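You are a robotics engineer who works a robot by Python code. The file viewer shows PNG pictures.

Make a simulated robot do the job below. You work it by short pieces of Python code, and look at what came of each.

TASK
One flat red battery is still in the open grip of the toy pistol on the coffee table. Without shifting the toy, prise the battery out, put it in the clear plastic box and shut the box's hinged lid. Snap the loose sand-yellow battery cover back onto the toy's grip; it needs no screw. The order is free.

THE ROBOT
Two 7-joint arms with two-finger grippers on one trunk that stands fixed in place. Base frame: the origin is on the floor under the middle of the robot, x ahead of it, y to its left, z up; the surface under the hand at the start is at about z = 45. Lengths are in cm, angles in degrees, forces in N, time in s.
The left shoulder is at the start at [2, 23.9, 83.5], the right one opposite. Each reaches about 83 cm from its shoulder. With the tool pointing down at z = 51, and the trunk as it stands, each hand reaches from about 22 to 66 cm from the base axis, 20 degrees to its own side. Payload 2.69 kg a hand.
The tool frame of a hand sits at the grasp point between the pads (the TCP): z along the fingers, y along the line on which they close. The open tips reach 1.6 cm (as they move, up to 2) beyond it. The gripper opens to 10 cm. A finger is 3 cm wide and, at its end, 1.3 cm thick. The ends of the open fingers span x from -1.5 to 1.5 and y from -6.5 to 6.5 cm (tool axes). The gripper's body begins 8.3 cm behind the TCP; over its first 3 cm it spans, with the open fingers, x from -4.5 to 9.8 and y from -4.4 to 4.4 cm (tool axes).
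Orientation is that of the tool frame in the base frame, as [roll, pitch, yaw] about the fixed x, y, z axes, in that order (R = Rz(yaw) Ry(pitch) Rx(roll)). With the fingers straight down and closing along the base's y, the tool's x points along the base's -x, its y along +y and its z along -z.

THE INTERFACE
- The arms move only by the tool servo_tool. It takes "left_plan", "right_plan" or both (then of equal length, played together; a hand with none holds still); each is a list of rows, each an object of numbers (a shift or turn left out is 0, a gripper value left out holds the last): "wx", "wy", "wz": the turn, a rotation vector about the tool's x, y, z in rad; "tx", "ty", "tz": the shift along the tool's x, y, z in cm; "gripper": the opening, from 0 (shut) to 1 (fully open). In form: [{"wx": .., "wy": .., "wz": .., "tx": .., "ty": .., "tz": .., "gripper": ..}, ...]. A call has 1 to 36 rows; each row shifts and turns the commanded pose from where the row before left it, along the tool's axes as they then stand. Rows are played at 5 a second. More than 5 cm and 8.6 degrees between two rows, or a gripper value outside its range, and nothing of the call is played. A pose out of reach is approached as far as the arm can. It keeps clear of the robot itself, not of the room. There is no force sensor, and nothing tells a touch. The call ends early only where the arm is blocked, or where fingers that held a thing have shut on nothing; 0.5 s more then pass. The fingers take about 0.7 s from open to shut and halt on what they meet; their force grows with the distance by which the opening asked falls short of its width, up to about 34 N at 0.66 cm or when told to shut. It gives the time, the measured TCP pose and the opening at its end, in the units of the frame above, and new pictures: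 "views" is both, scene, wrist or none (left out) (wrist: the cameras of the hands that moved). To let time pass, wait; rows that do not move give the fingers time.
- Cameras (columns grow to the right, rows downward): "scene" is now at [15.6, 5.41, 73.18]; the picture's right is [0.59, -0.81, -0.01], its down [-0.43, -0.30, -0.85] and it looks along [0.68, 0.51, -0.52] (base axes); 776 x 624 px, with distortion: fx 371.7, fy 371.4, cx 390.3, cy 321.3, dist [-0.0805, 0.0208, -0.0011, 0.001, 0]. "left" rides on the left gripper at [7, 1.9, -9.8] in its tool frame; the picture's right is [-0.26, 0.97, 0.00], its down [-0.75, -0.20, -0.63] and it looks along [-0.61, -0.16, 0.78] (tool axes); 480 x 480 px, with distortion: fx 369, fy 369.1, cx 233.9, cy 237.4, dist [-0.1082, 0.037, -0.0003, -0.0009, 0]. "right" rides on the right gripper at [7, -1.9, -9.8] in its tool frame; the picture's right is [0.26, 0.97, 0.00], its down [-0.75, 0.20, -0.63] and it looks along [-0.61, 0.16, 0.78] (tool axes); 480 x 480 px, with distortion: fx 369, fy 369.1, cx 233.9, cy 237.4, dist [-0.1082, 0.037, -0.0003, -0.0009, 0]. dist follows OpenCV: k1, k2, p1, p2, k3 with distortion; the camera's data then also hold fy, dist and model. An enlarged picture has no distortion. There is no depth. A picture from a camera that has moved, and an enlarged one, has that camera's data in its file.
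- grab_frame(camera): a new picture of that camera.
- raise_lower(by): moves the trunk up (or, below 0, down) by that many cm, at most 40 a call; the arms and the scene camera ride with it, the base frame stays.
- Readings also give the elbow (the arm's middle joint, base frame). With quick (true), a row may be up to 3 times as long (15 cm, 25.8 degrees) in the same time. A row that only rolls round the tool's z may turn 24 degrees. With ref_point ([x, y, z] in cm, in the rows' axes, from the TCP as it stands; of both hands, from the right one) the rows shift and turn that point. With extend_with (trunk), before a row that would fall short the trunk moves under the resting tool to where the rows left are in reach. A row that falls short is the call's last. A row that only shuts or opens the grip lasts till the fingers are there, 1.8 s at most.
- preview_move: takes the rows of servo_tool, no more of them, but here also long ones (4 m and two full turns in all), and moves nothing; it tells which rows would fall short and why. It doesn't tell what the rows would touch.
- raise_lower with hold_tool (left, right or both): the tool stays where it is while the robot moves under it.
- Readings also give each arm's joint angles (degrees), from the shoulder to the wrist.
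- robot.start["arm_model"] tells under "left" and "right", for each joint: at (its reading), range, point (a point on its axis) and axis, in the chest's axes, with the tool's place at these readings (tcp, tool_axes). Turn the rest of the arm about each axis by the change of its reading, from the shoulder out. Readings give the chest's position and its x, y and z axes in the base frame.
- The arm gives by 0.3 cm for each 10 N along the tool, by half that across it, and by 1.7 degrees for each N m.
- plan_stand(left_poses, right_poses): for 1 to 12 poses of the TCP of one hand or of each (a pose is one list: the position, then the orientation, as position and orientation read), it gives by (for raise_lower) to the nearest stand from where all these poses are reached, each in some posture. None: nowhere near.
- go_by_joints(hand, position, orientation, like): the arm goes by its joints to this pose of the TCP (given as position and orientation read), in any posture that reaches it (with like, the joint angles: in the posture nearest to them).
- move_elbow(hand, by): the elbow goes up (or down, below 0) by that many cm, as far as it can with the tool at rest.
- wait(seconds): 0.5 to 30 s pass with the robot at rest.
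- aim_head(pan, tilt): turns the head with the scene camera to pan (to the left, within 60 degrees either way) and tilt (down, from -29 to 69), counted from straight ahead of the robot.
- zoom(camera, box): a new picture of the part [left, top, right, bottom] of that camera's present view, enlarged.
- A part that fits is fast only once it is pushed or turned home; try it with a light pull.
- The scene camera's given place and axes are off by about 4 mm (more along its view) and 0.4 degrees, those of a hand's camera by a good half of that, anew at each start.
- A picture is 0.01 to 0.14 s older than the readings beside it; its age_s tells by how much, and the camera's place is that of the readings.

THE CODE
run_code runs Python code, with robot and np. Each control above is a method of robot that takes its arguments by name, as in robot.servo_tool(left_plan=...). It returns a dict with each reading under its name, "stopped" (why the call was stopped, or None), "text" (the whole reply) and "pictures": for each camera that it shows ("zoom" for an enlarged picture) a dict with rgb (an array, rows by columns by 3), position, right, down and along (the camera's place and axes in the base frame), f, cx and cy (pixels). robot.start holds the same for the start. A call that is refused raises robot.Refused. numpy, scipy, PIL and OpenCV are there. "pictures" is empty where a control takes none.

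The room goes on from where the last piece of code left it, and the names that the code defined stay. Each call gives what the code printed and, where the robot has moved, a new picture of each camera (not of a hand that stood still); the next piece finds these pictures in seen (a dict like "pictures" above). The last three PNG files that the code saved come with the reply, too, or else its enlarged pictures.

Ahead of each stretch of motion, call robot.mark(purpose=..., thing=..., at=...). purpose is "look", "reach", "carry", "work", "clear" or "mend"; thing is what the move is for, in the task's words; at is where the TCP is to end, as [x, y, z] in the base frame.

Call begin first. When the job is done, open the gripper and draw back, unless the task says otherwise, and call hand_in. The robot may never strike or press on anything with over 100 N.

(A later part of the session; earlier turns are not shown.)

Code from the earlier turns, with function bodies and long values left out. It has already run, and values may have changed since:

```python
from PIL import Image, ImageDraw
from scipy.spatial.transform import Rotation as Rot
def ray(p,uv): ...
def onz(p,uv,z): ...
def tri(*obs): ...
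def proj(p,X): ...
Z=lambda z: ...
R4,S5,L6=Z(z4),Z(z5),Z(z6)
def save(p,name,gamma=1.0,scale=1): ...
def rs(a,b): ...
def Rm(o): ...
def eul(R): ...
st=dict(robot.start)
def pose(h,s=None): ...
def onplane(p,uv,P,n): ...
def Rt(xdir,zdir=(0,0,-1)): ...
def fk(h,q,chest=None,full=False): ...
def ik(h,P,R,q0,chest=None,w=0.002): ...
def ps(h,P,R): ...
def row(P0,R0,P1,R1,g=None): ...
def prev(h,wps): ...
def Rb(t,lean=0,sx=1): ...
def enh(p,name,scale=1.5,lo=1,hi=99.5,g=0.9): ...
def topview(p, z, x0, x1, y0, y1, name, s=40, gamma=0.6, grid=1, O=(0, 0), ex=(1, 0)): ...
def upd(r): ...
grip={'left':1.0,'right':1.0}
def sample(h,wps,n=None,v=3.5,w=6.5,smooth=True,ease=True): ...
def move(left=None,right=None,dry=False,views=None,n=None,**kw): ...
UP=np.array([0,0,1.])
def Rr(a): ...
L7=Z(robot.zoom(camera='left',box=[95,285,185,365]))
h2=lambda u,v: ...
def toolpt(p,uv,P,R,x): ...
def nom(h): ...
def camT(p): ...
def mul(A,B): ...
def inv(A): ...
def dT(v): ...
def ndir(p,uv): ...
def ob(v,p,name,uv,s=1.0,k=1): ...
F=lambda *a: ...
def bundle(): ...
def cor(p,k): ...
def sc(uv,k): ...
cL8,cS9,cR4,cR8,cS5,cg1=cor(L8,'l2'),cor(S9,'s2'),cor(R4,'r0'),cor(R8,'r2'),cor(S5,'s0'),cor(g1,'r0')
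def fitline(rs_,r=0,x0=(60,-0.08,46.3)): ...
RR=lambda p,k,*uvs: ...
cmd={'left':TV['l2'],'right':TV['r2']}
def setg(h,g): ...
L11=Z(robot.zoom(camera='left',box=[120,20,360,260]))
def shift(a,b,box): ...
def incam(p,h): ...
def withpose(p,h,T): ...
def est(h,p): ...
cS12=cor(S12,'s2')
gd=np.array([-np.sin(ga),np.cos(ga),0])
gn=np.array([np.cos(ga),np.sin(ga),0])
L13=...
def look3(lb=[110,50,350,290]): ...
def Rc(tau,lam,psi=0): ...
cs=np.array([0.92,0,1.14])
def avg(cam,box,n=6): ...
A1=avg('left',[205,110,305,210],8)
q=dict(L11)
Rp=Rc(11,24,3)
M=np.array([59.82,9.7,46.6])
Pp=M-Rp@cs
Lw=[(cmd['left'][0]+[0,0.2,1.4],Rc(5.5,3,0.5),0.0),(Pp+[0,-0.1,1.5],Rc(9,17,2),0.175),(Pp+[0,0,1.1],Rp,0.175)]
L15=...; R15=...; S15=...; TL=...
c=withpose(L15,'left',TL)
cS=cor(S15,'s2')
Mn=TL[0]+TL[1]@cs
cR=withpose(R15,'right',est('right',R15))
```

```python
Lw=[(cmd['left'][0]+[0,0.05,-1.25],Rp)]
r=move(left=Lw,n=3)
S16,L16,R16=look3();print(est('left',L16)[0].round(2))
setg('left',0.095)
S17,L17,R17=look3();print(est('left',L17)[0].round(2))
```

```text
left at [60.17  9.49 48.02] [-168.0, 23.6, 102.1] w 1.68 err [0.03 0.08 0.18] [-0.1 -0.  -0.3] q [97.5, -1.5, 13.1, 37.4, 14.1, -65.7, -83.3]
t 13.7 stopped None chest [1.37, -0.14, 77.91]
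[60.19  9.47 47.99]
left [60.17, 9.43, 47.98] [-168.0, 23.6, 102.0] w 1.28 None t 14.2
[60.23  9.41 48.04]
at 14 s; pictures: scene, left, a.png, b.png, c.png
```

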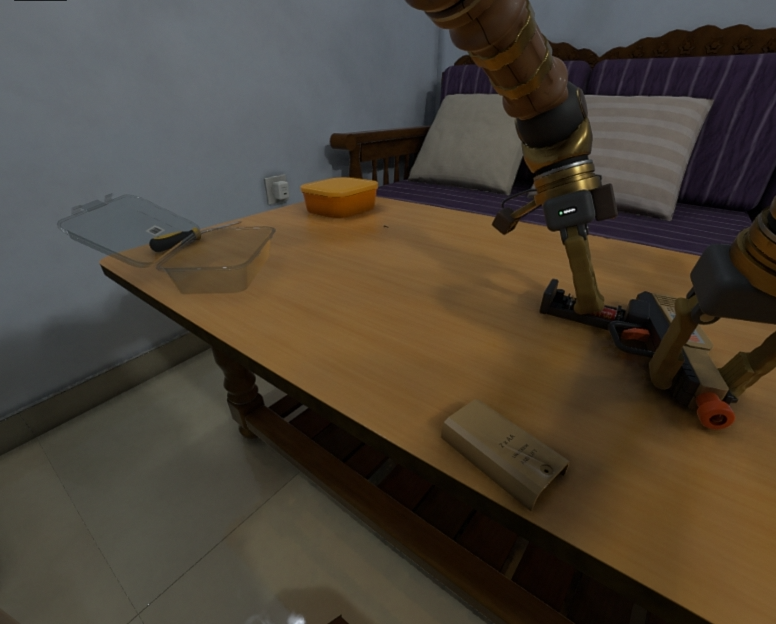

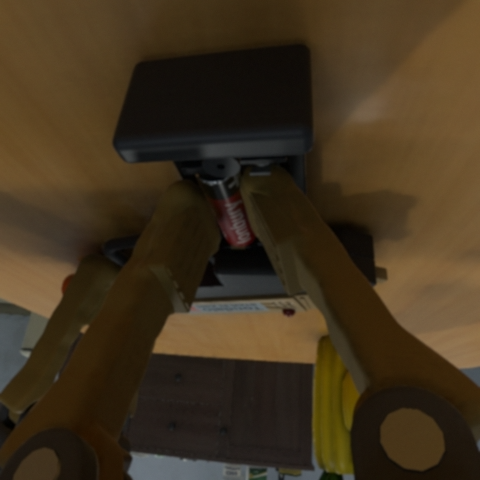

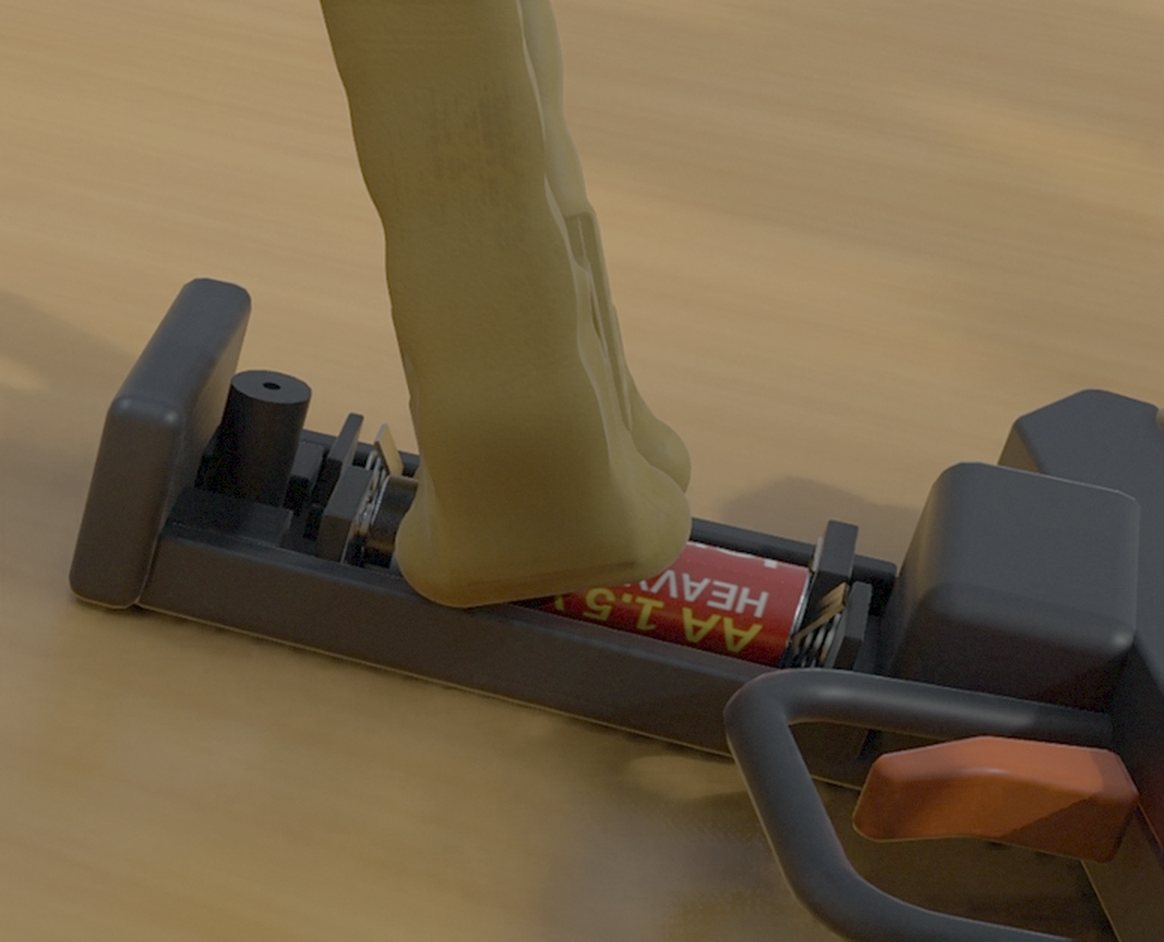

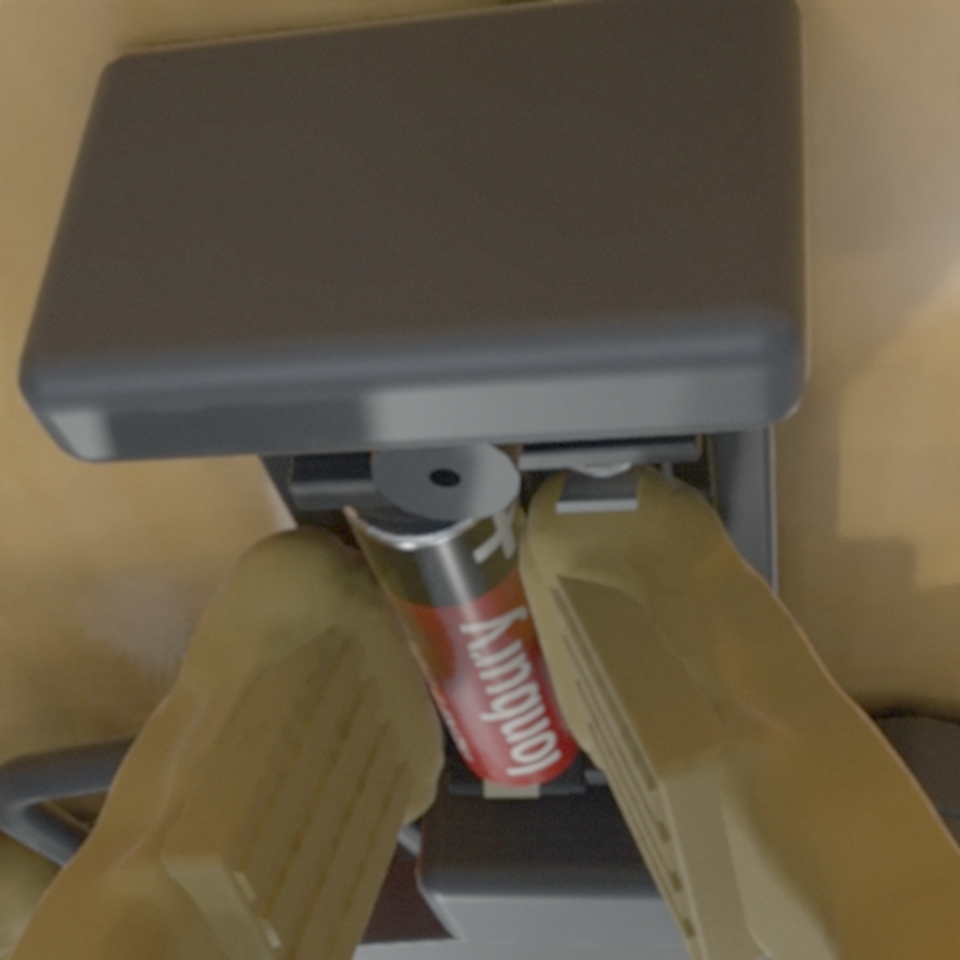

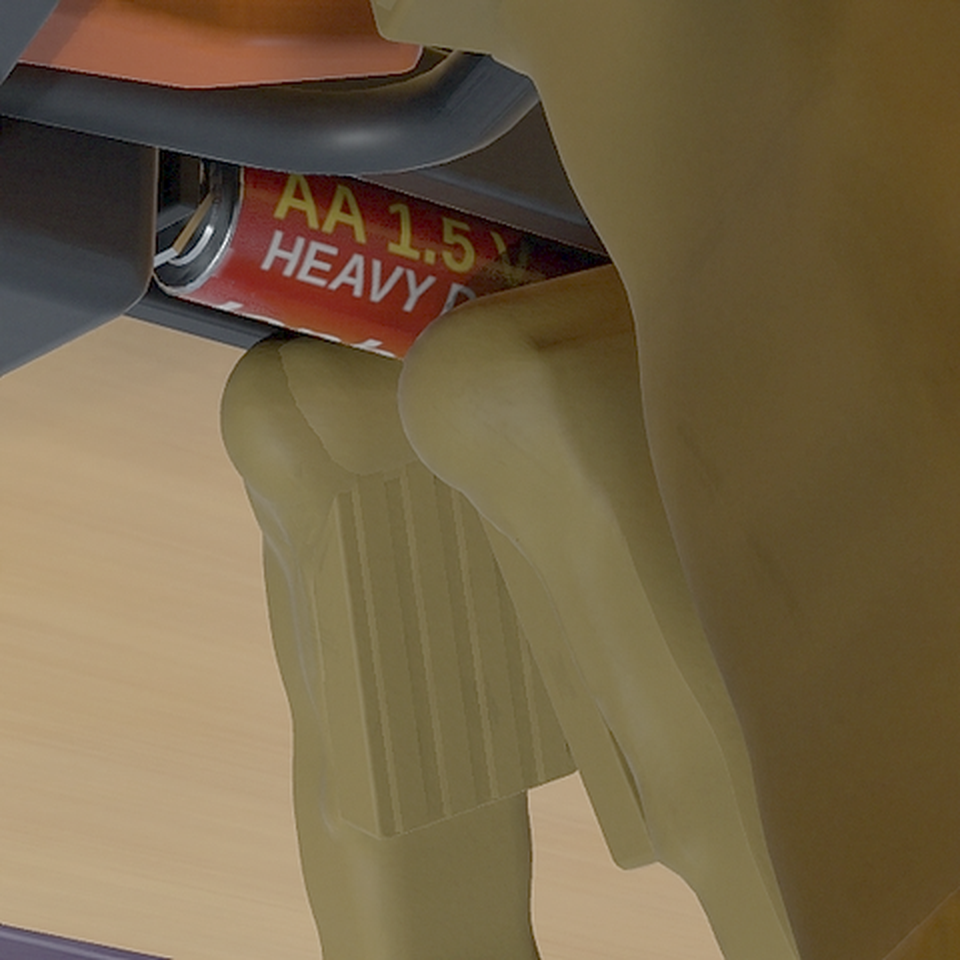

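```python
def rotabout(T,P,axis,deg):
    Q=Rot.from_rotvec(np.array(axis)/np.linalg.norm(axis)*np.radians(deg)).as_matrix();return P+Q@(T[0]-P),Q@T[1]
E=np.array([60.12,5.8,46.36]);T0=cmd['left']
def prise(a,roll,push,up):
    T=(T0[0]-push*gd+up*UP,T0[1]);T=rotabout(T,E,gd,-roll);return rotabout(T,E,gn,a)
Lw=[prise(0.5,0.3,0.15,0.1),prise(5,2.5,0.17,0.15),prise(10,5,0.15,0.15),prise(15,7.5,0.08,0.15)]
print([ (w[0]+w[1]@cs).round(2) for w in Lw],[np.linalg.norm(w[0]-21*w[1][:,2]-[1.9,23.9,78]).round(2) for w in Lw])
def rowsof(h,W):
    P,R=cmd[h];o=[]
    for w in W:o.append(row(P,R,w[0],w[1],w[2] if len(w)>2 else None));P,R=w[0],w[1]
    return o
def play(left=None,right=None,dry=False):
    W={h:w for h,w in(('left',left),('right',right)) if w};a={h+'_plan':rowsof(h,w) for h,w in W.items()}
    if dry:
        t=robot.preview_move(**a)['text'];print(t);return t
    r=upd(robot.servo_tool(**a))
    for h,w in W.items():
        cmd[h]=(np.array(w[-1][0]),w[-1][1])
        for x in w:
            if len(x)>2 and x[2] is not None: grip[h]=x[2]
        P,R=pose(h);print(h,'at',P,st[h+'_orientation'],'w',st[h+'_width'],'err',(P-cmd[h][0]).round(2),np.degrees(Rot.from_matrix(R@cmd[h][1].T).as_rotvec()).round(1),'q',st[h+'_joint angles'])
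        if r['stopped']:cmd[h]=pose(h)
    print('t',r['time_s'],'stopped',r['stopped']);return r
robot.mark(purpose='work',thing='red battery (prise its plus end up)',at=[float(v) for v in Lw[-1][0].round(1)])
if 'every' in play(left=Lw,dry=True):
    play(left=Lw);S18,L18,R18=look3()
```

```text
[array([59.83,  9.6 , 46.58]), array([59.83,  9.54, 46.93]), array([59.82,  9.5 , 47.26]), array([59.81,  9.47, 47.6 ])] [np.float64(61.96), np.float64(61.33), np.float64(60.73), np.float64(60.25)]
every row is in reach
left at [59.92  8.9  49.  ] [-177.4, 9.4, 99.0] w 0.88 err [-0.05  0.13  0.13] [-0.  -0.1  0.3] q [106.2, -9.8, 5.9, 49.3, 8.0, -55.3, -74.8]
t 15.7 stopped stopped in row 4 (left hand): the held thing left the tool; the commanded pose is now the measured one
at 16 s; pictures: scene, left, a.png, b.png, c.png
```

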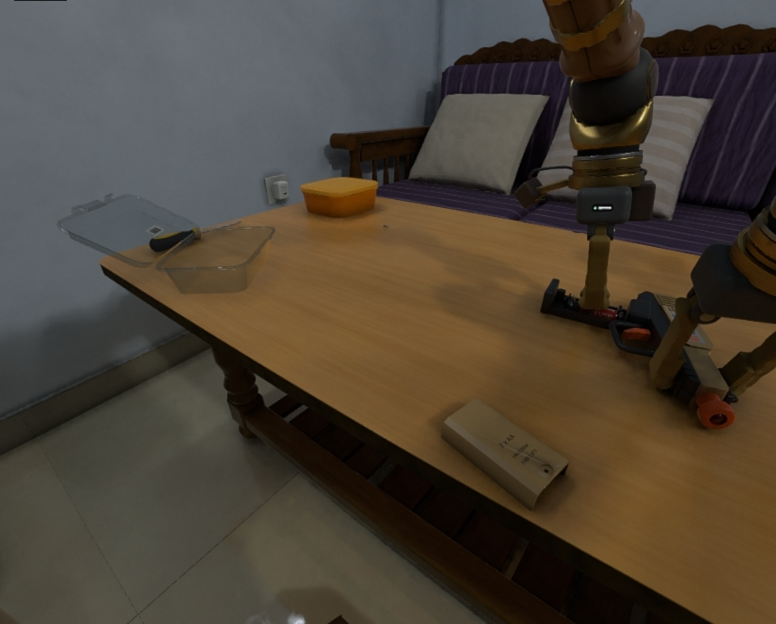

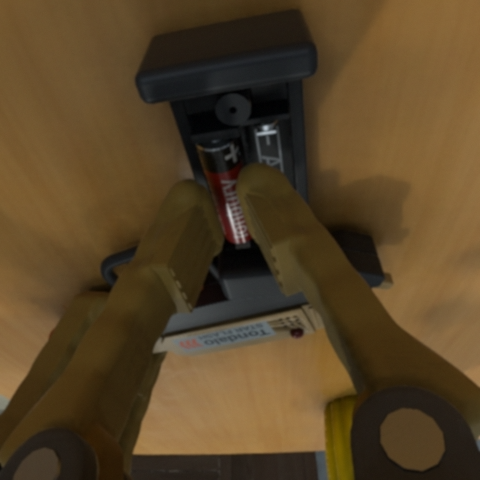

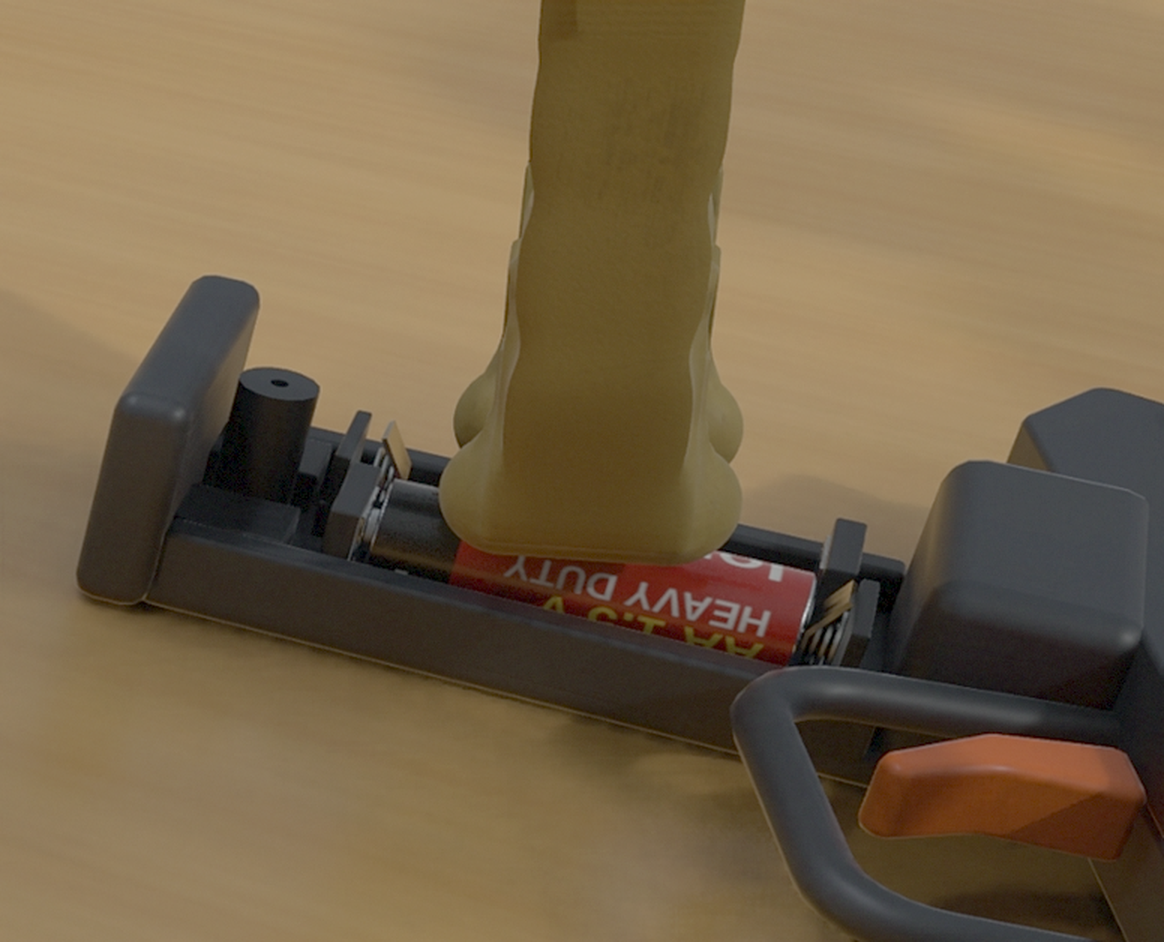

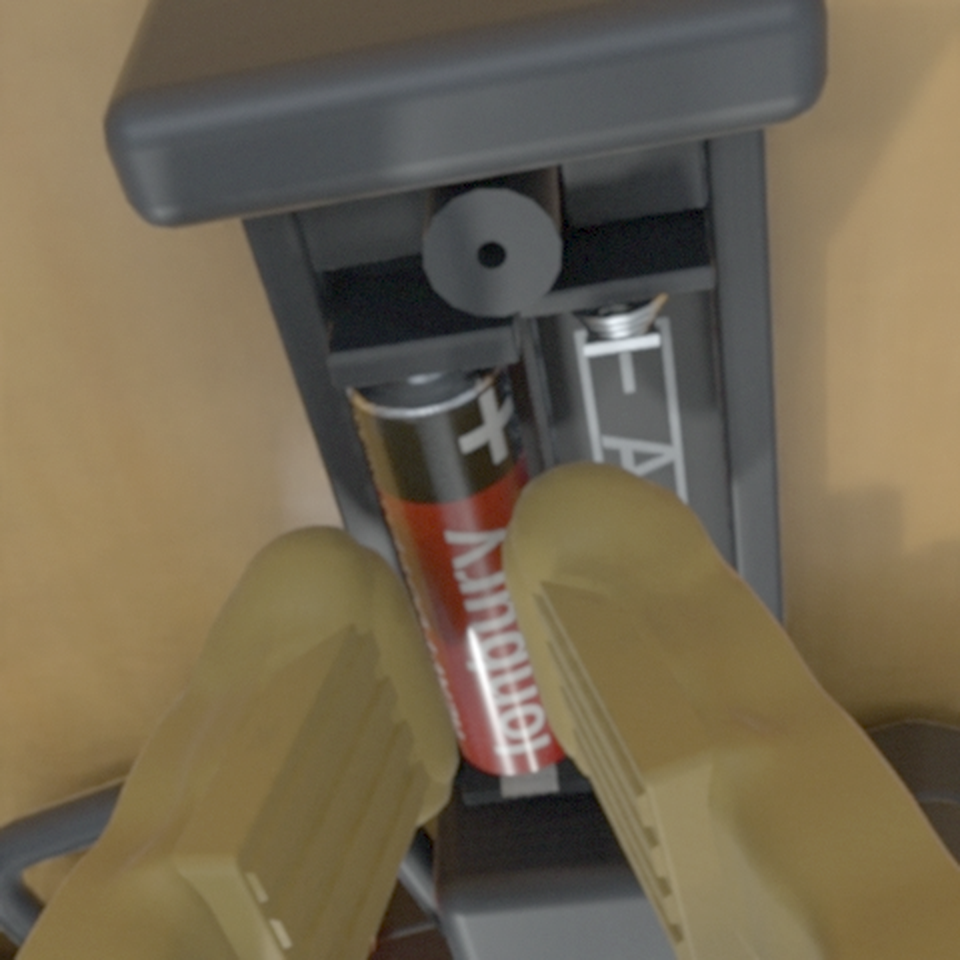

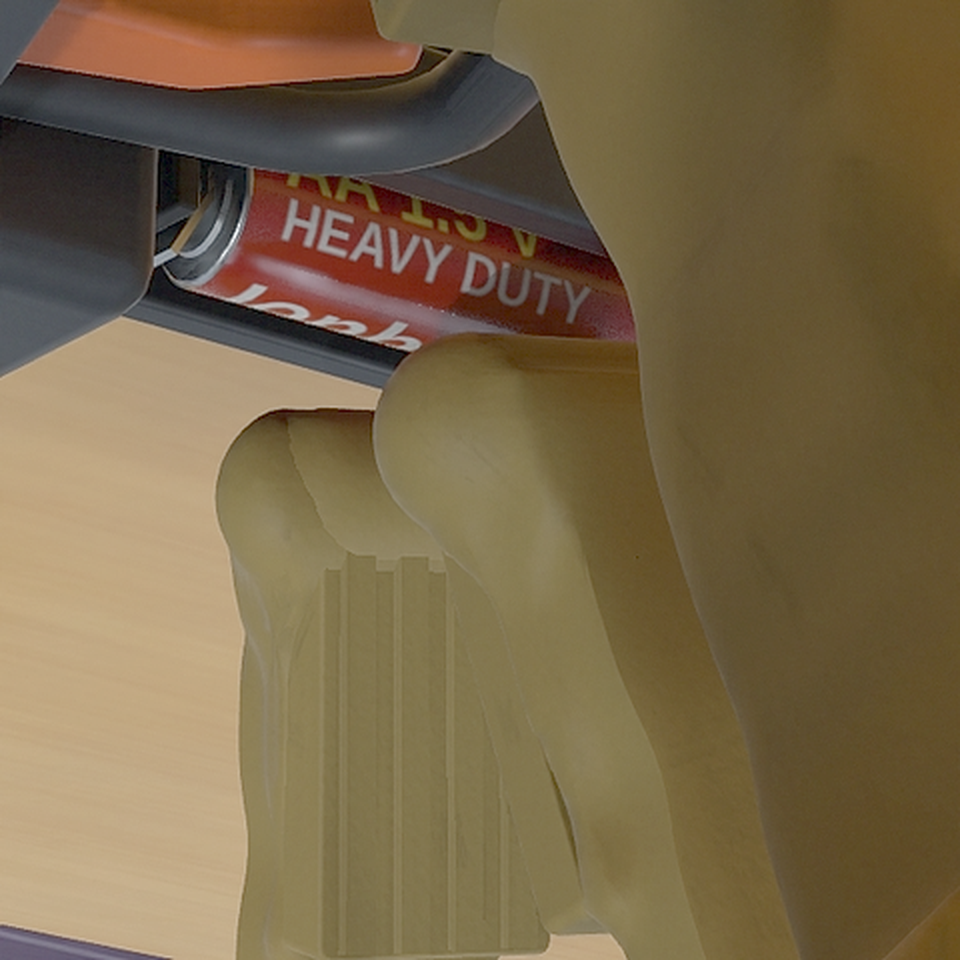

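```python
A2=avg('scene',[532,255,652,345],8)
def crop(p,box,name,scale,lo=0.5,hi=85,g=0.7):
    q=dict(p);q['rgb']=p['rgb'][box[1]:box[3],box[0]:box[2]];return enh(q,name,scale,lo,hi,g)
i1=crop(A2,(190,255,320,400),'t.png',5,hi=80);i2=crop(A2,(500,325,630,470),'t.png',5,hi=80)
im=Image.new('RGB',(1300,725));im.paste(i1,(0,0));im.paste(i2,(650,0));im.save('a.png')
i1=crop(L7,(90,215,200,325),'t.png',6,hi=70);i2=crop(L7,(245,165,355,275),'t.png',6,hi=80)
i3=crop(L6,(75,205,185,315),'t.png',6,hi=70);i4=crop(L6,(230,150,340,260),'t.png',6,hi=80)
im=Image.new('RGB',(1320,1320));im.paste(i1,(0,0));im.paste(i2,(660,0));im.paste(i3,(0,660));im.paste(i4,(660,660));im.save('b.png')
i1=crop(R4,(45,145,155,295),'t.png',6,hi=70);i2=crop(R4,(255,175,365,325),'t.png',6,hi=80)
im=Image.new('RGB',(1320,900));im.paste(i1,(0,0));im.paste(i2,(660,0));im.save('c.png')
import os;os.remove('t.png')
```

```text
at 16 s; pictures: a.png, b.png, c.png
```

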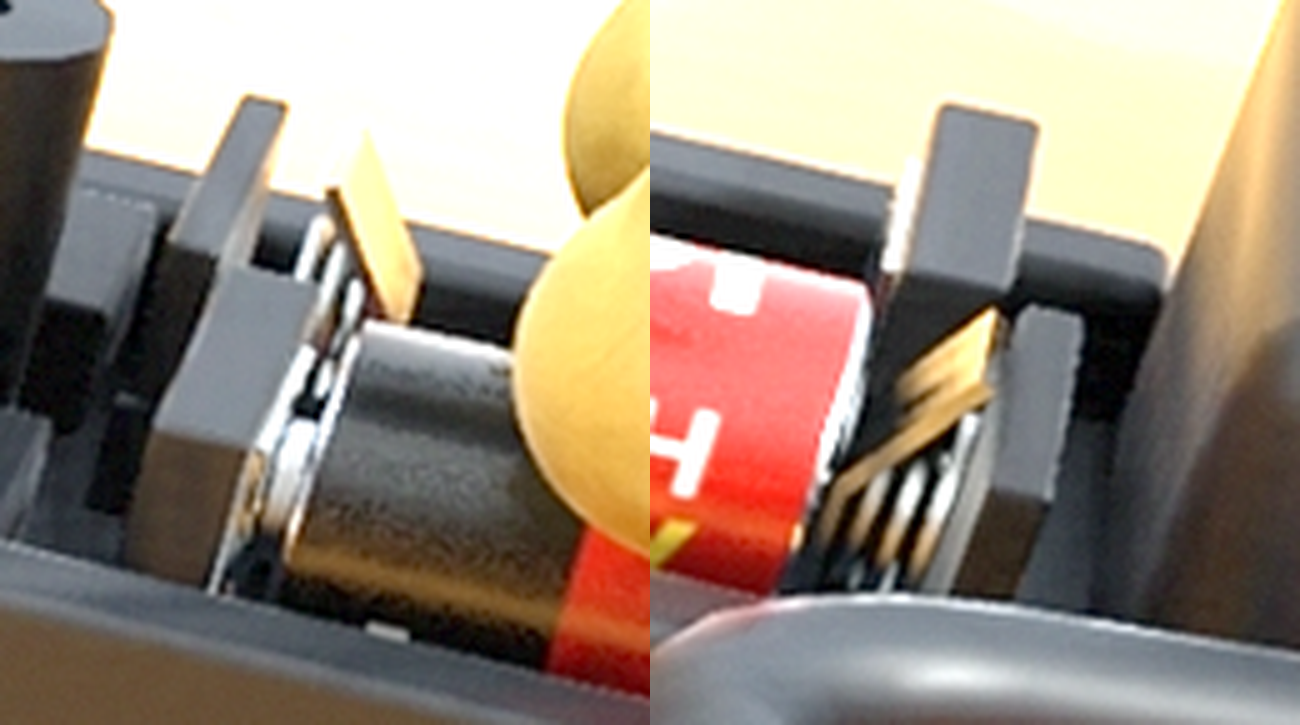

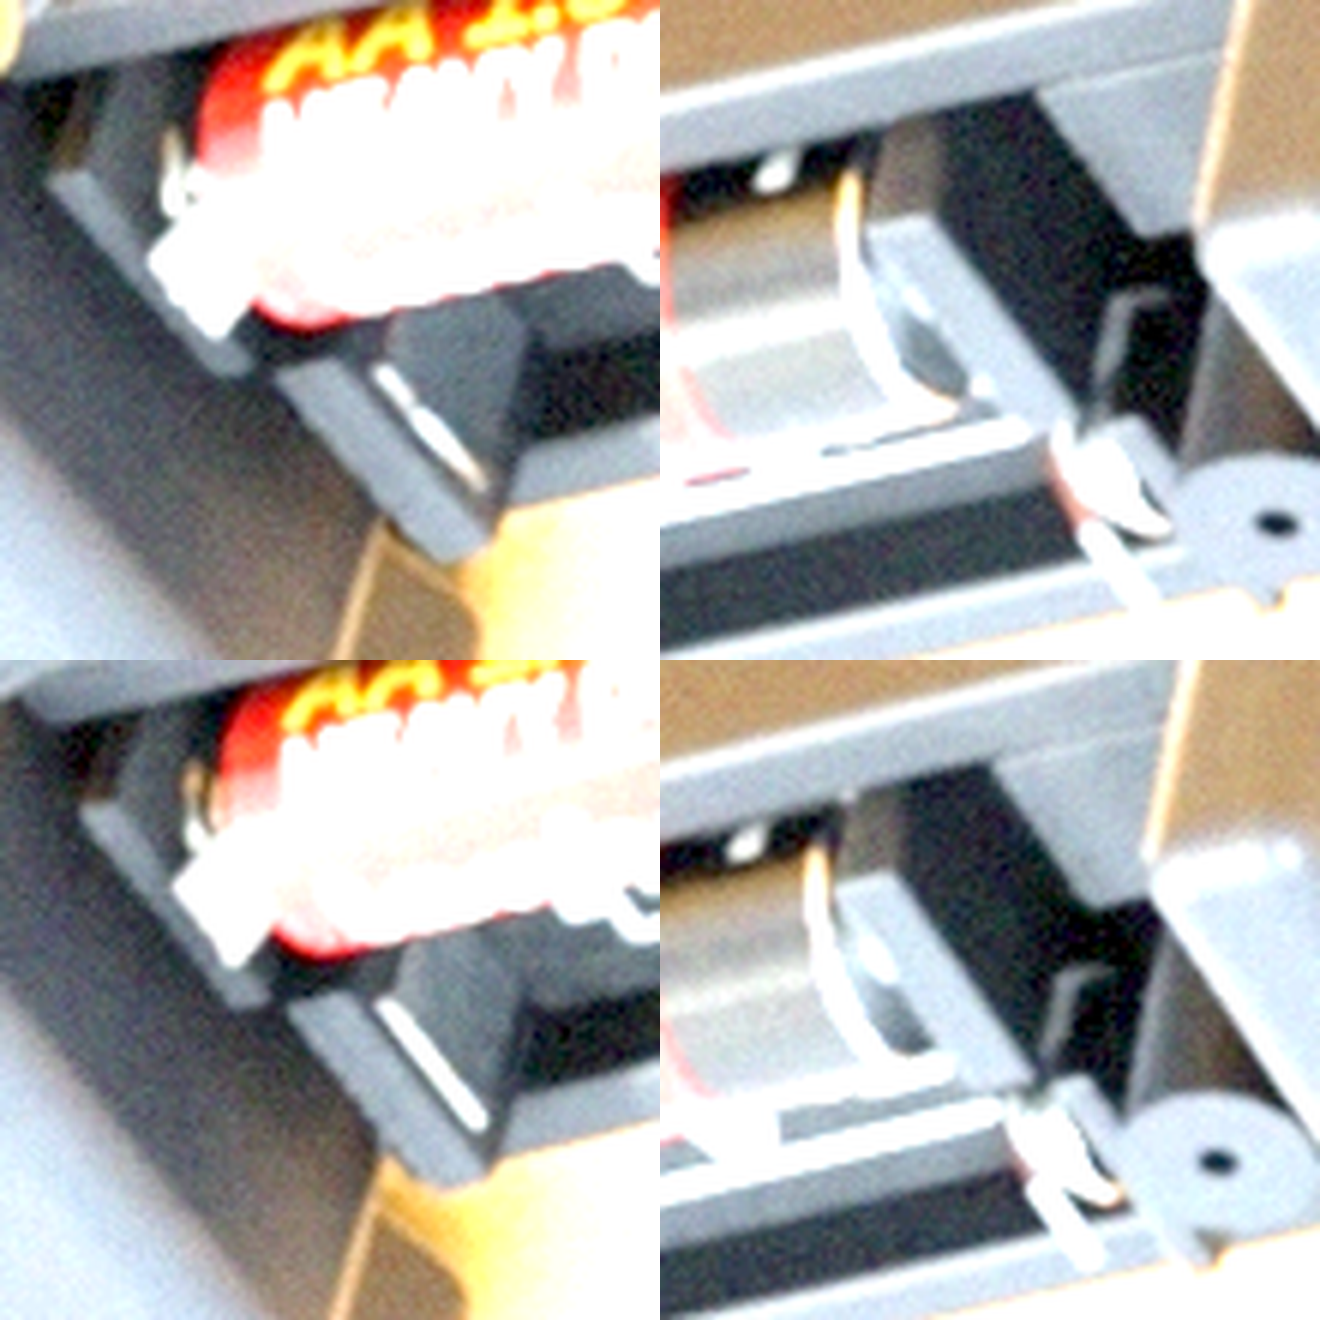

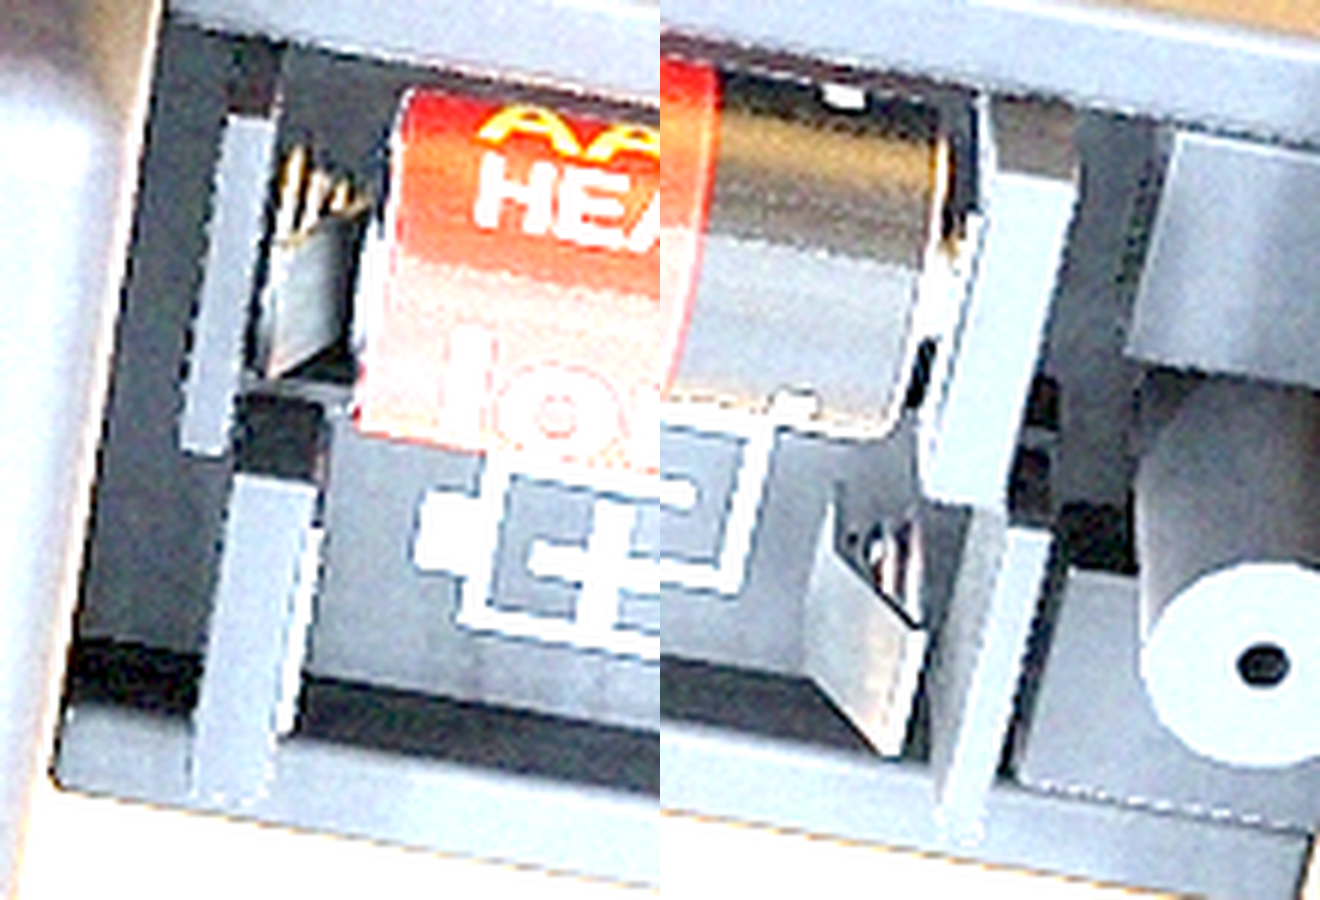

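```python
TL=est('left',L18);c=withpose(L18,'left',TL);print(TL[0].round(2),'post',onz(c,h2(491,255),47.67).round(2),'bat',[onz(c,h2(*uv),46.36).round(2) for uv in[(352,405),(400,560),(524,465),(565,750)]],'far in',onz(c,h2(733,540),46.22).round(2))
cmd['left']=TL;grip['left']=0.095
Rp=Rc(11.3,29,4);M=np.array([59.96,8.65,46.42]);Pp=M-Rp@cs
robot.mark(purpose='mend',thing='red battery (grip anew at its middle)',at=[float(v) for v in Pp.round(1)])
Rh=Rc(7,18,2)
Lw=[(M+[0,0.4,1.4]-Rh@cs,Rh,0.175),(Pp+[0,0,1.0],Rp),(Pp,Rp)]
move(left=Lw,dry=True,v=0.45,w=5.5)
```

```text
[59.99  8.87 48.96] post [60.5  12.54 47.67] bat [array([59.  , 10.48, 46.36]), array([59.14,  8.61, 46.36]), array([60.48,  9.65, 46.36]), array([60.58,  5.55, 46.36])] far in [62.47  8.39 46.22]
7 rows: every row is in reach
at 16 s; pictures: scene
```

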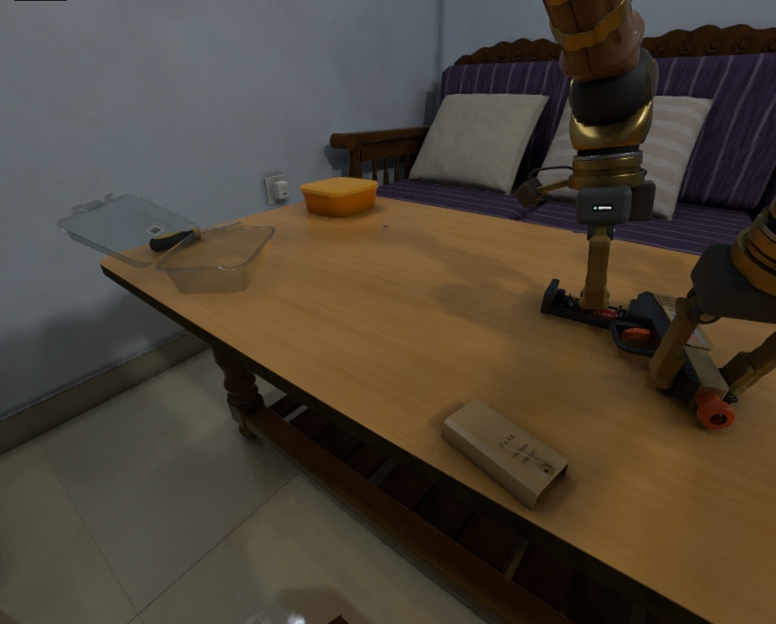

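```python
M=np.array([59.91,8.65,46.42]);Pp=M-Rp@cs
def at(dM,R,g=None): return (M+np.array(dM)-R@cs,R,g)
Lw=[at([-0.08,0.6,1.35],Rc(5.5,14,2),0.175),at([-0.04,0.3,1.35],Rc(7.5,19.5,3)),at([0,0.1,1.2],Rc(9.5,25,3.7)),at([0,0,0.9],Rp),at([0,0,0.4],Rp),at([0,0,0],Rp)]
if 'every' in play(left=Lw,dry=True):
    play(left=Lw);S19,L19,R19=look3();TL=est('left',L19);print((TL[0]+TL[1]@cs).round(2))
```

```text
every row is in reach
left at [60.13  8.31 48.  ] [-167.1, 28.4, 104.5] w 1.79 err [-0.1  -0.13  0.16] [-0.   0.  -0.2] q [96.8, 0.2, 16.4, 38.3, 15.8, -63.9, -84.4]
t 17.3 stopped None
[59.89  8.63 46.55]
at 17 s; pictures: scene, left, a.png, b.png, c.png
```

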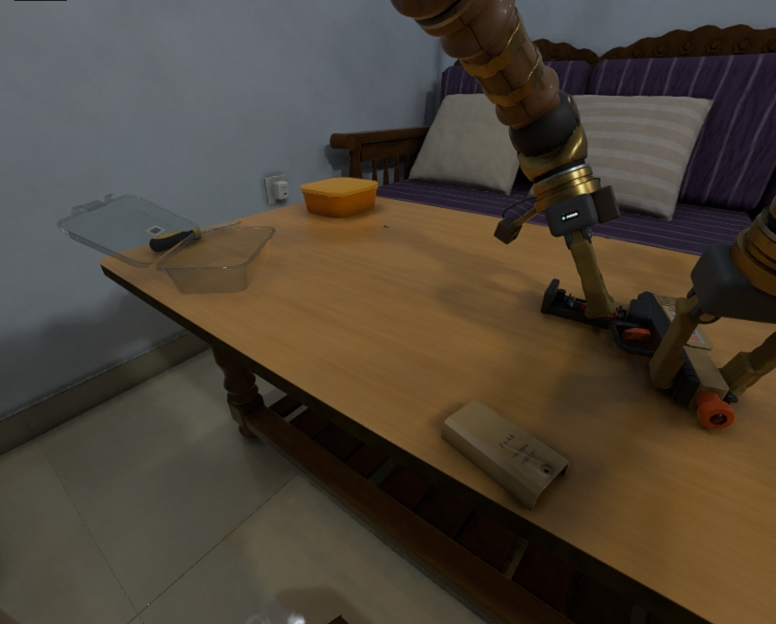

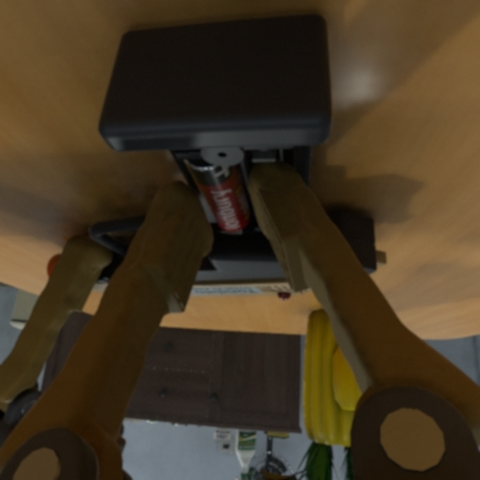

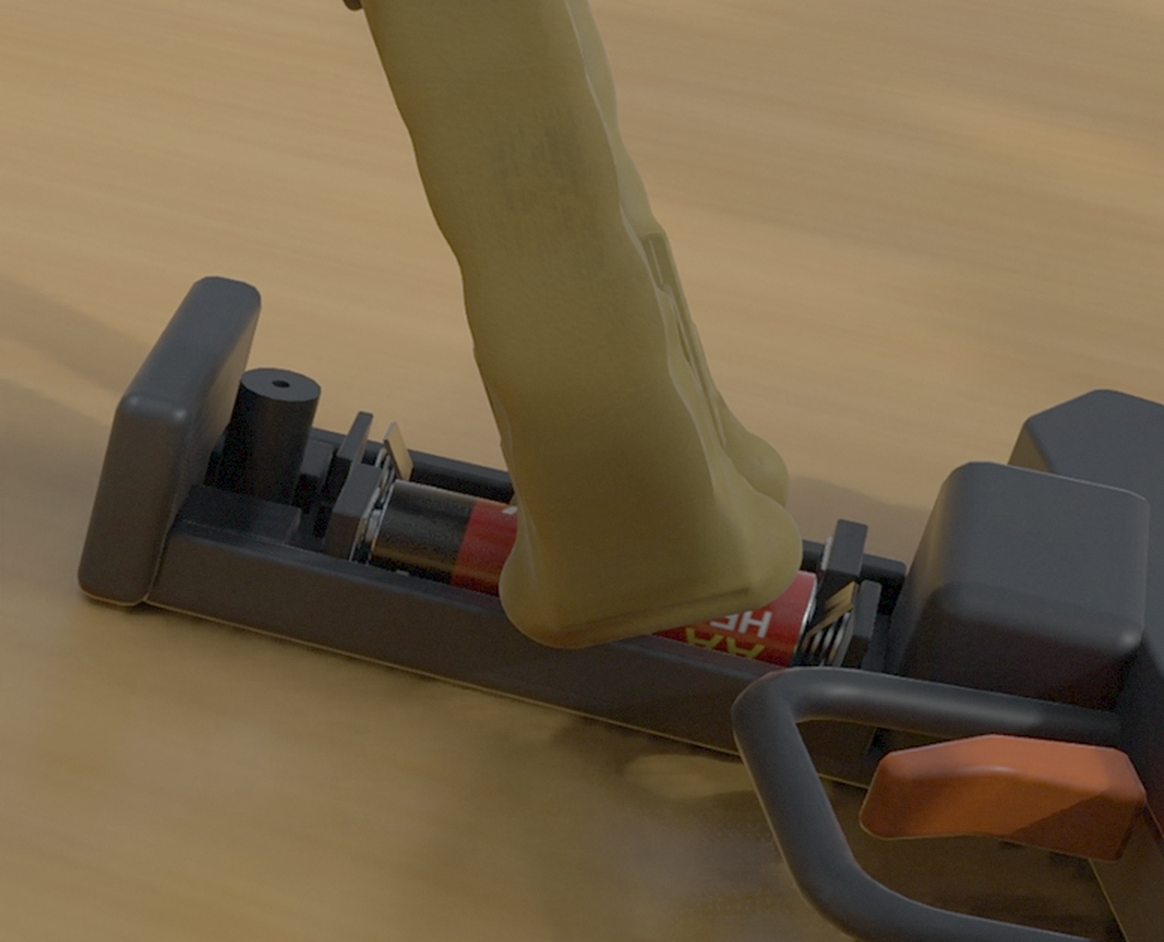

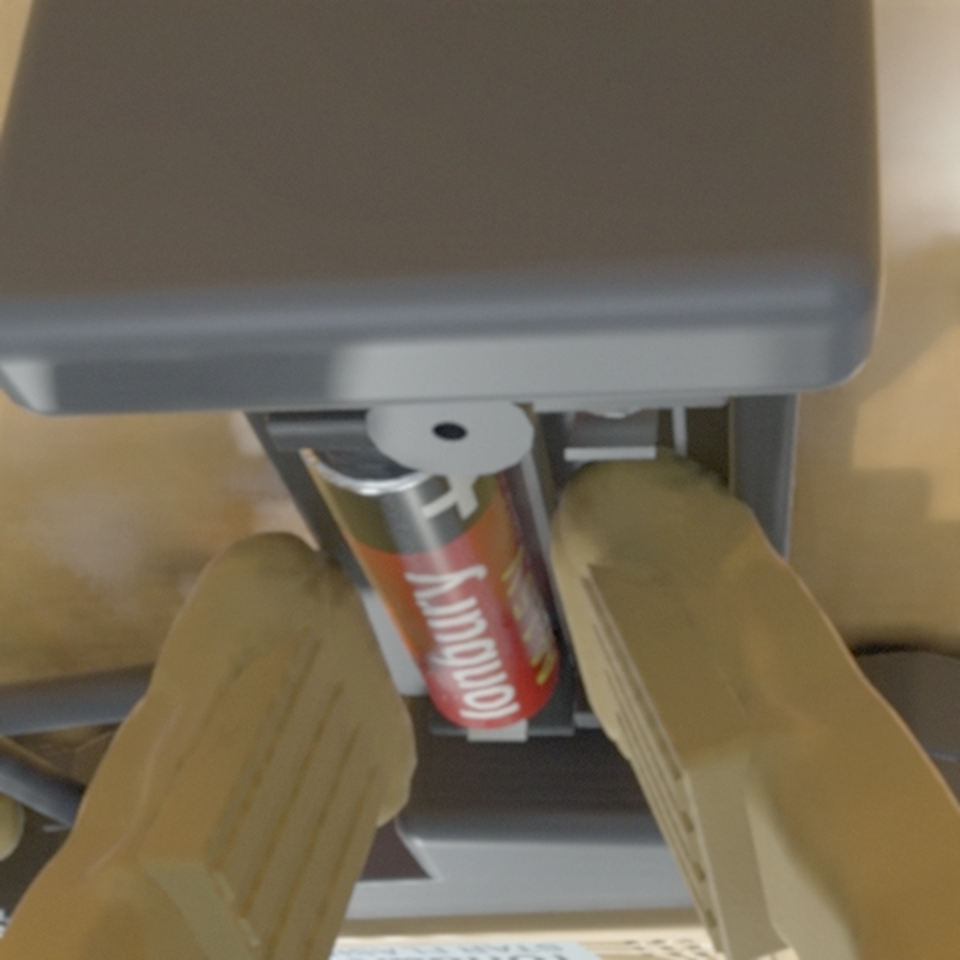

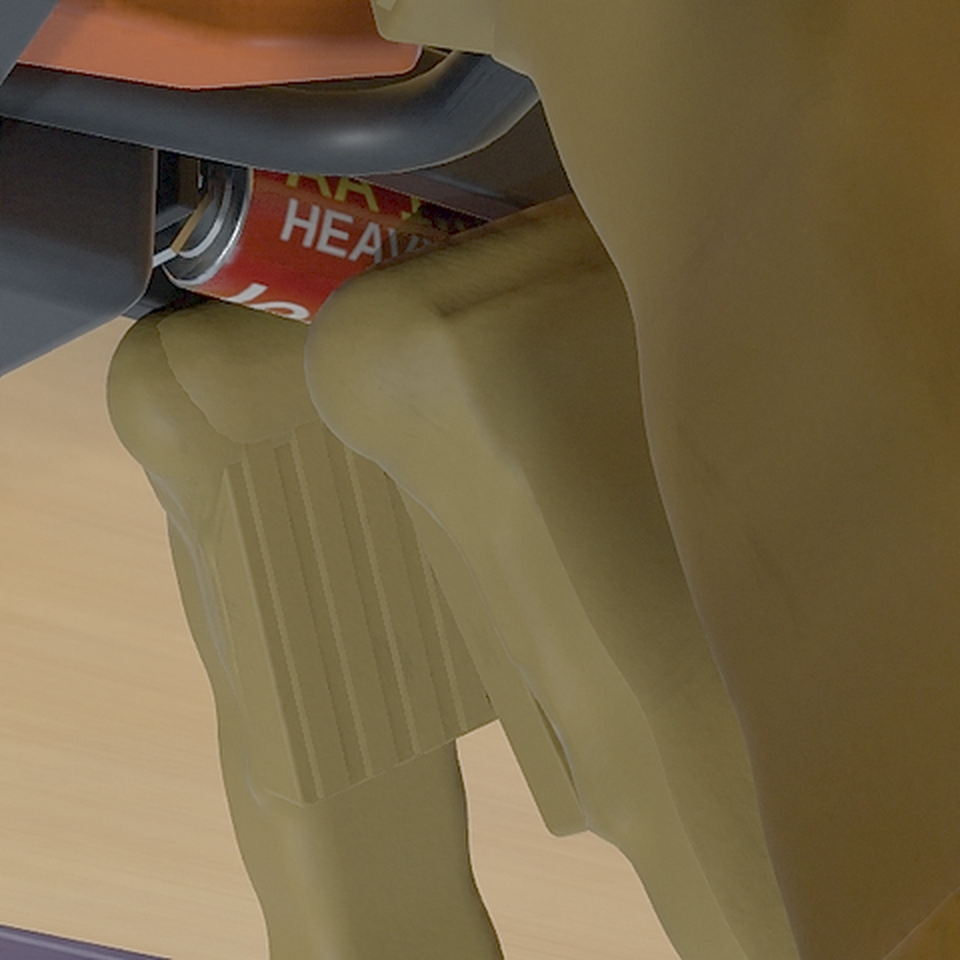

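```python
robot.mark(purpose='work',thing='red battery (pinch it and push it against its spring)',at=[float(v) for v in (Pp-0.45*gd).round(1)])
setg('left',0.055)
S20,L20,R20=look3();TL=est('left',L20);print((TL[0]+TL[1]@cs).round(2))
if st['left_width']>1.0:
    P0=cmd['left'][0].copy()
    play(left=[(P0-0.22*gd,Rp),(P0-0.45*gd,Rp)])
    S21,L21,R21=look3();TL=est('left',L21);print((TL[0]+TL[1]@cs).round(2))
    print('post',shift(S19,S20,(150,235,225,300)),shift(S19,S21,(150,235,225,300)),'band',shift(S19,S20,(285,335,325,385)),shift(S19,S21,(285,335,325,385)))
    def strip(ps_,box,name,scale=4,**k):
        ims=[crop(p,box,name,scale,**k) for p in ps_];im=Image.new('RGB',(sum(i.width for i in ims),ims[0].height));x=0
        for i in ims: im.paste(i,(x,0));x+=i.width
        im.save(name)
    strip([S19,S20,S21],(195,265,325,400),'b.png',hi=92)
```

```text
left [60.34, 8.4, 48.08] [-167.2, 28.5, 104.2] w 1.3 None t 17.8
[60.03  8.67 46.62]
left at [60.41  8.19 48.27] [-167.4, 28.4, 104.3] w 0.92 err [0.15 0.2  0.43] [ 0.  -0.2 -0.3] q [97.1, -0.2, 16.4, 38.0, 15.7, -64.0, -83.9]
t 19.1 stopped None
[60.14  8.35 46.89]
post (-4, 2, 0.99) (8, 3, 1.0) band (-2, -6, 0.94) (8, 2, 0.88)
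at 19 s; pictures: scene, left, a.png, c.png, b.png
```

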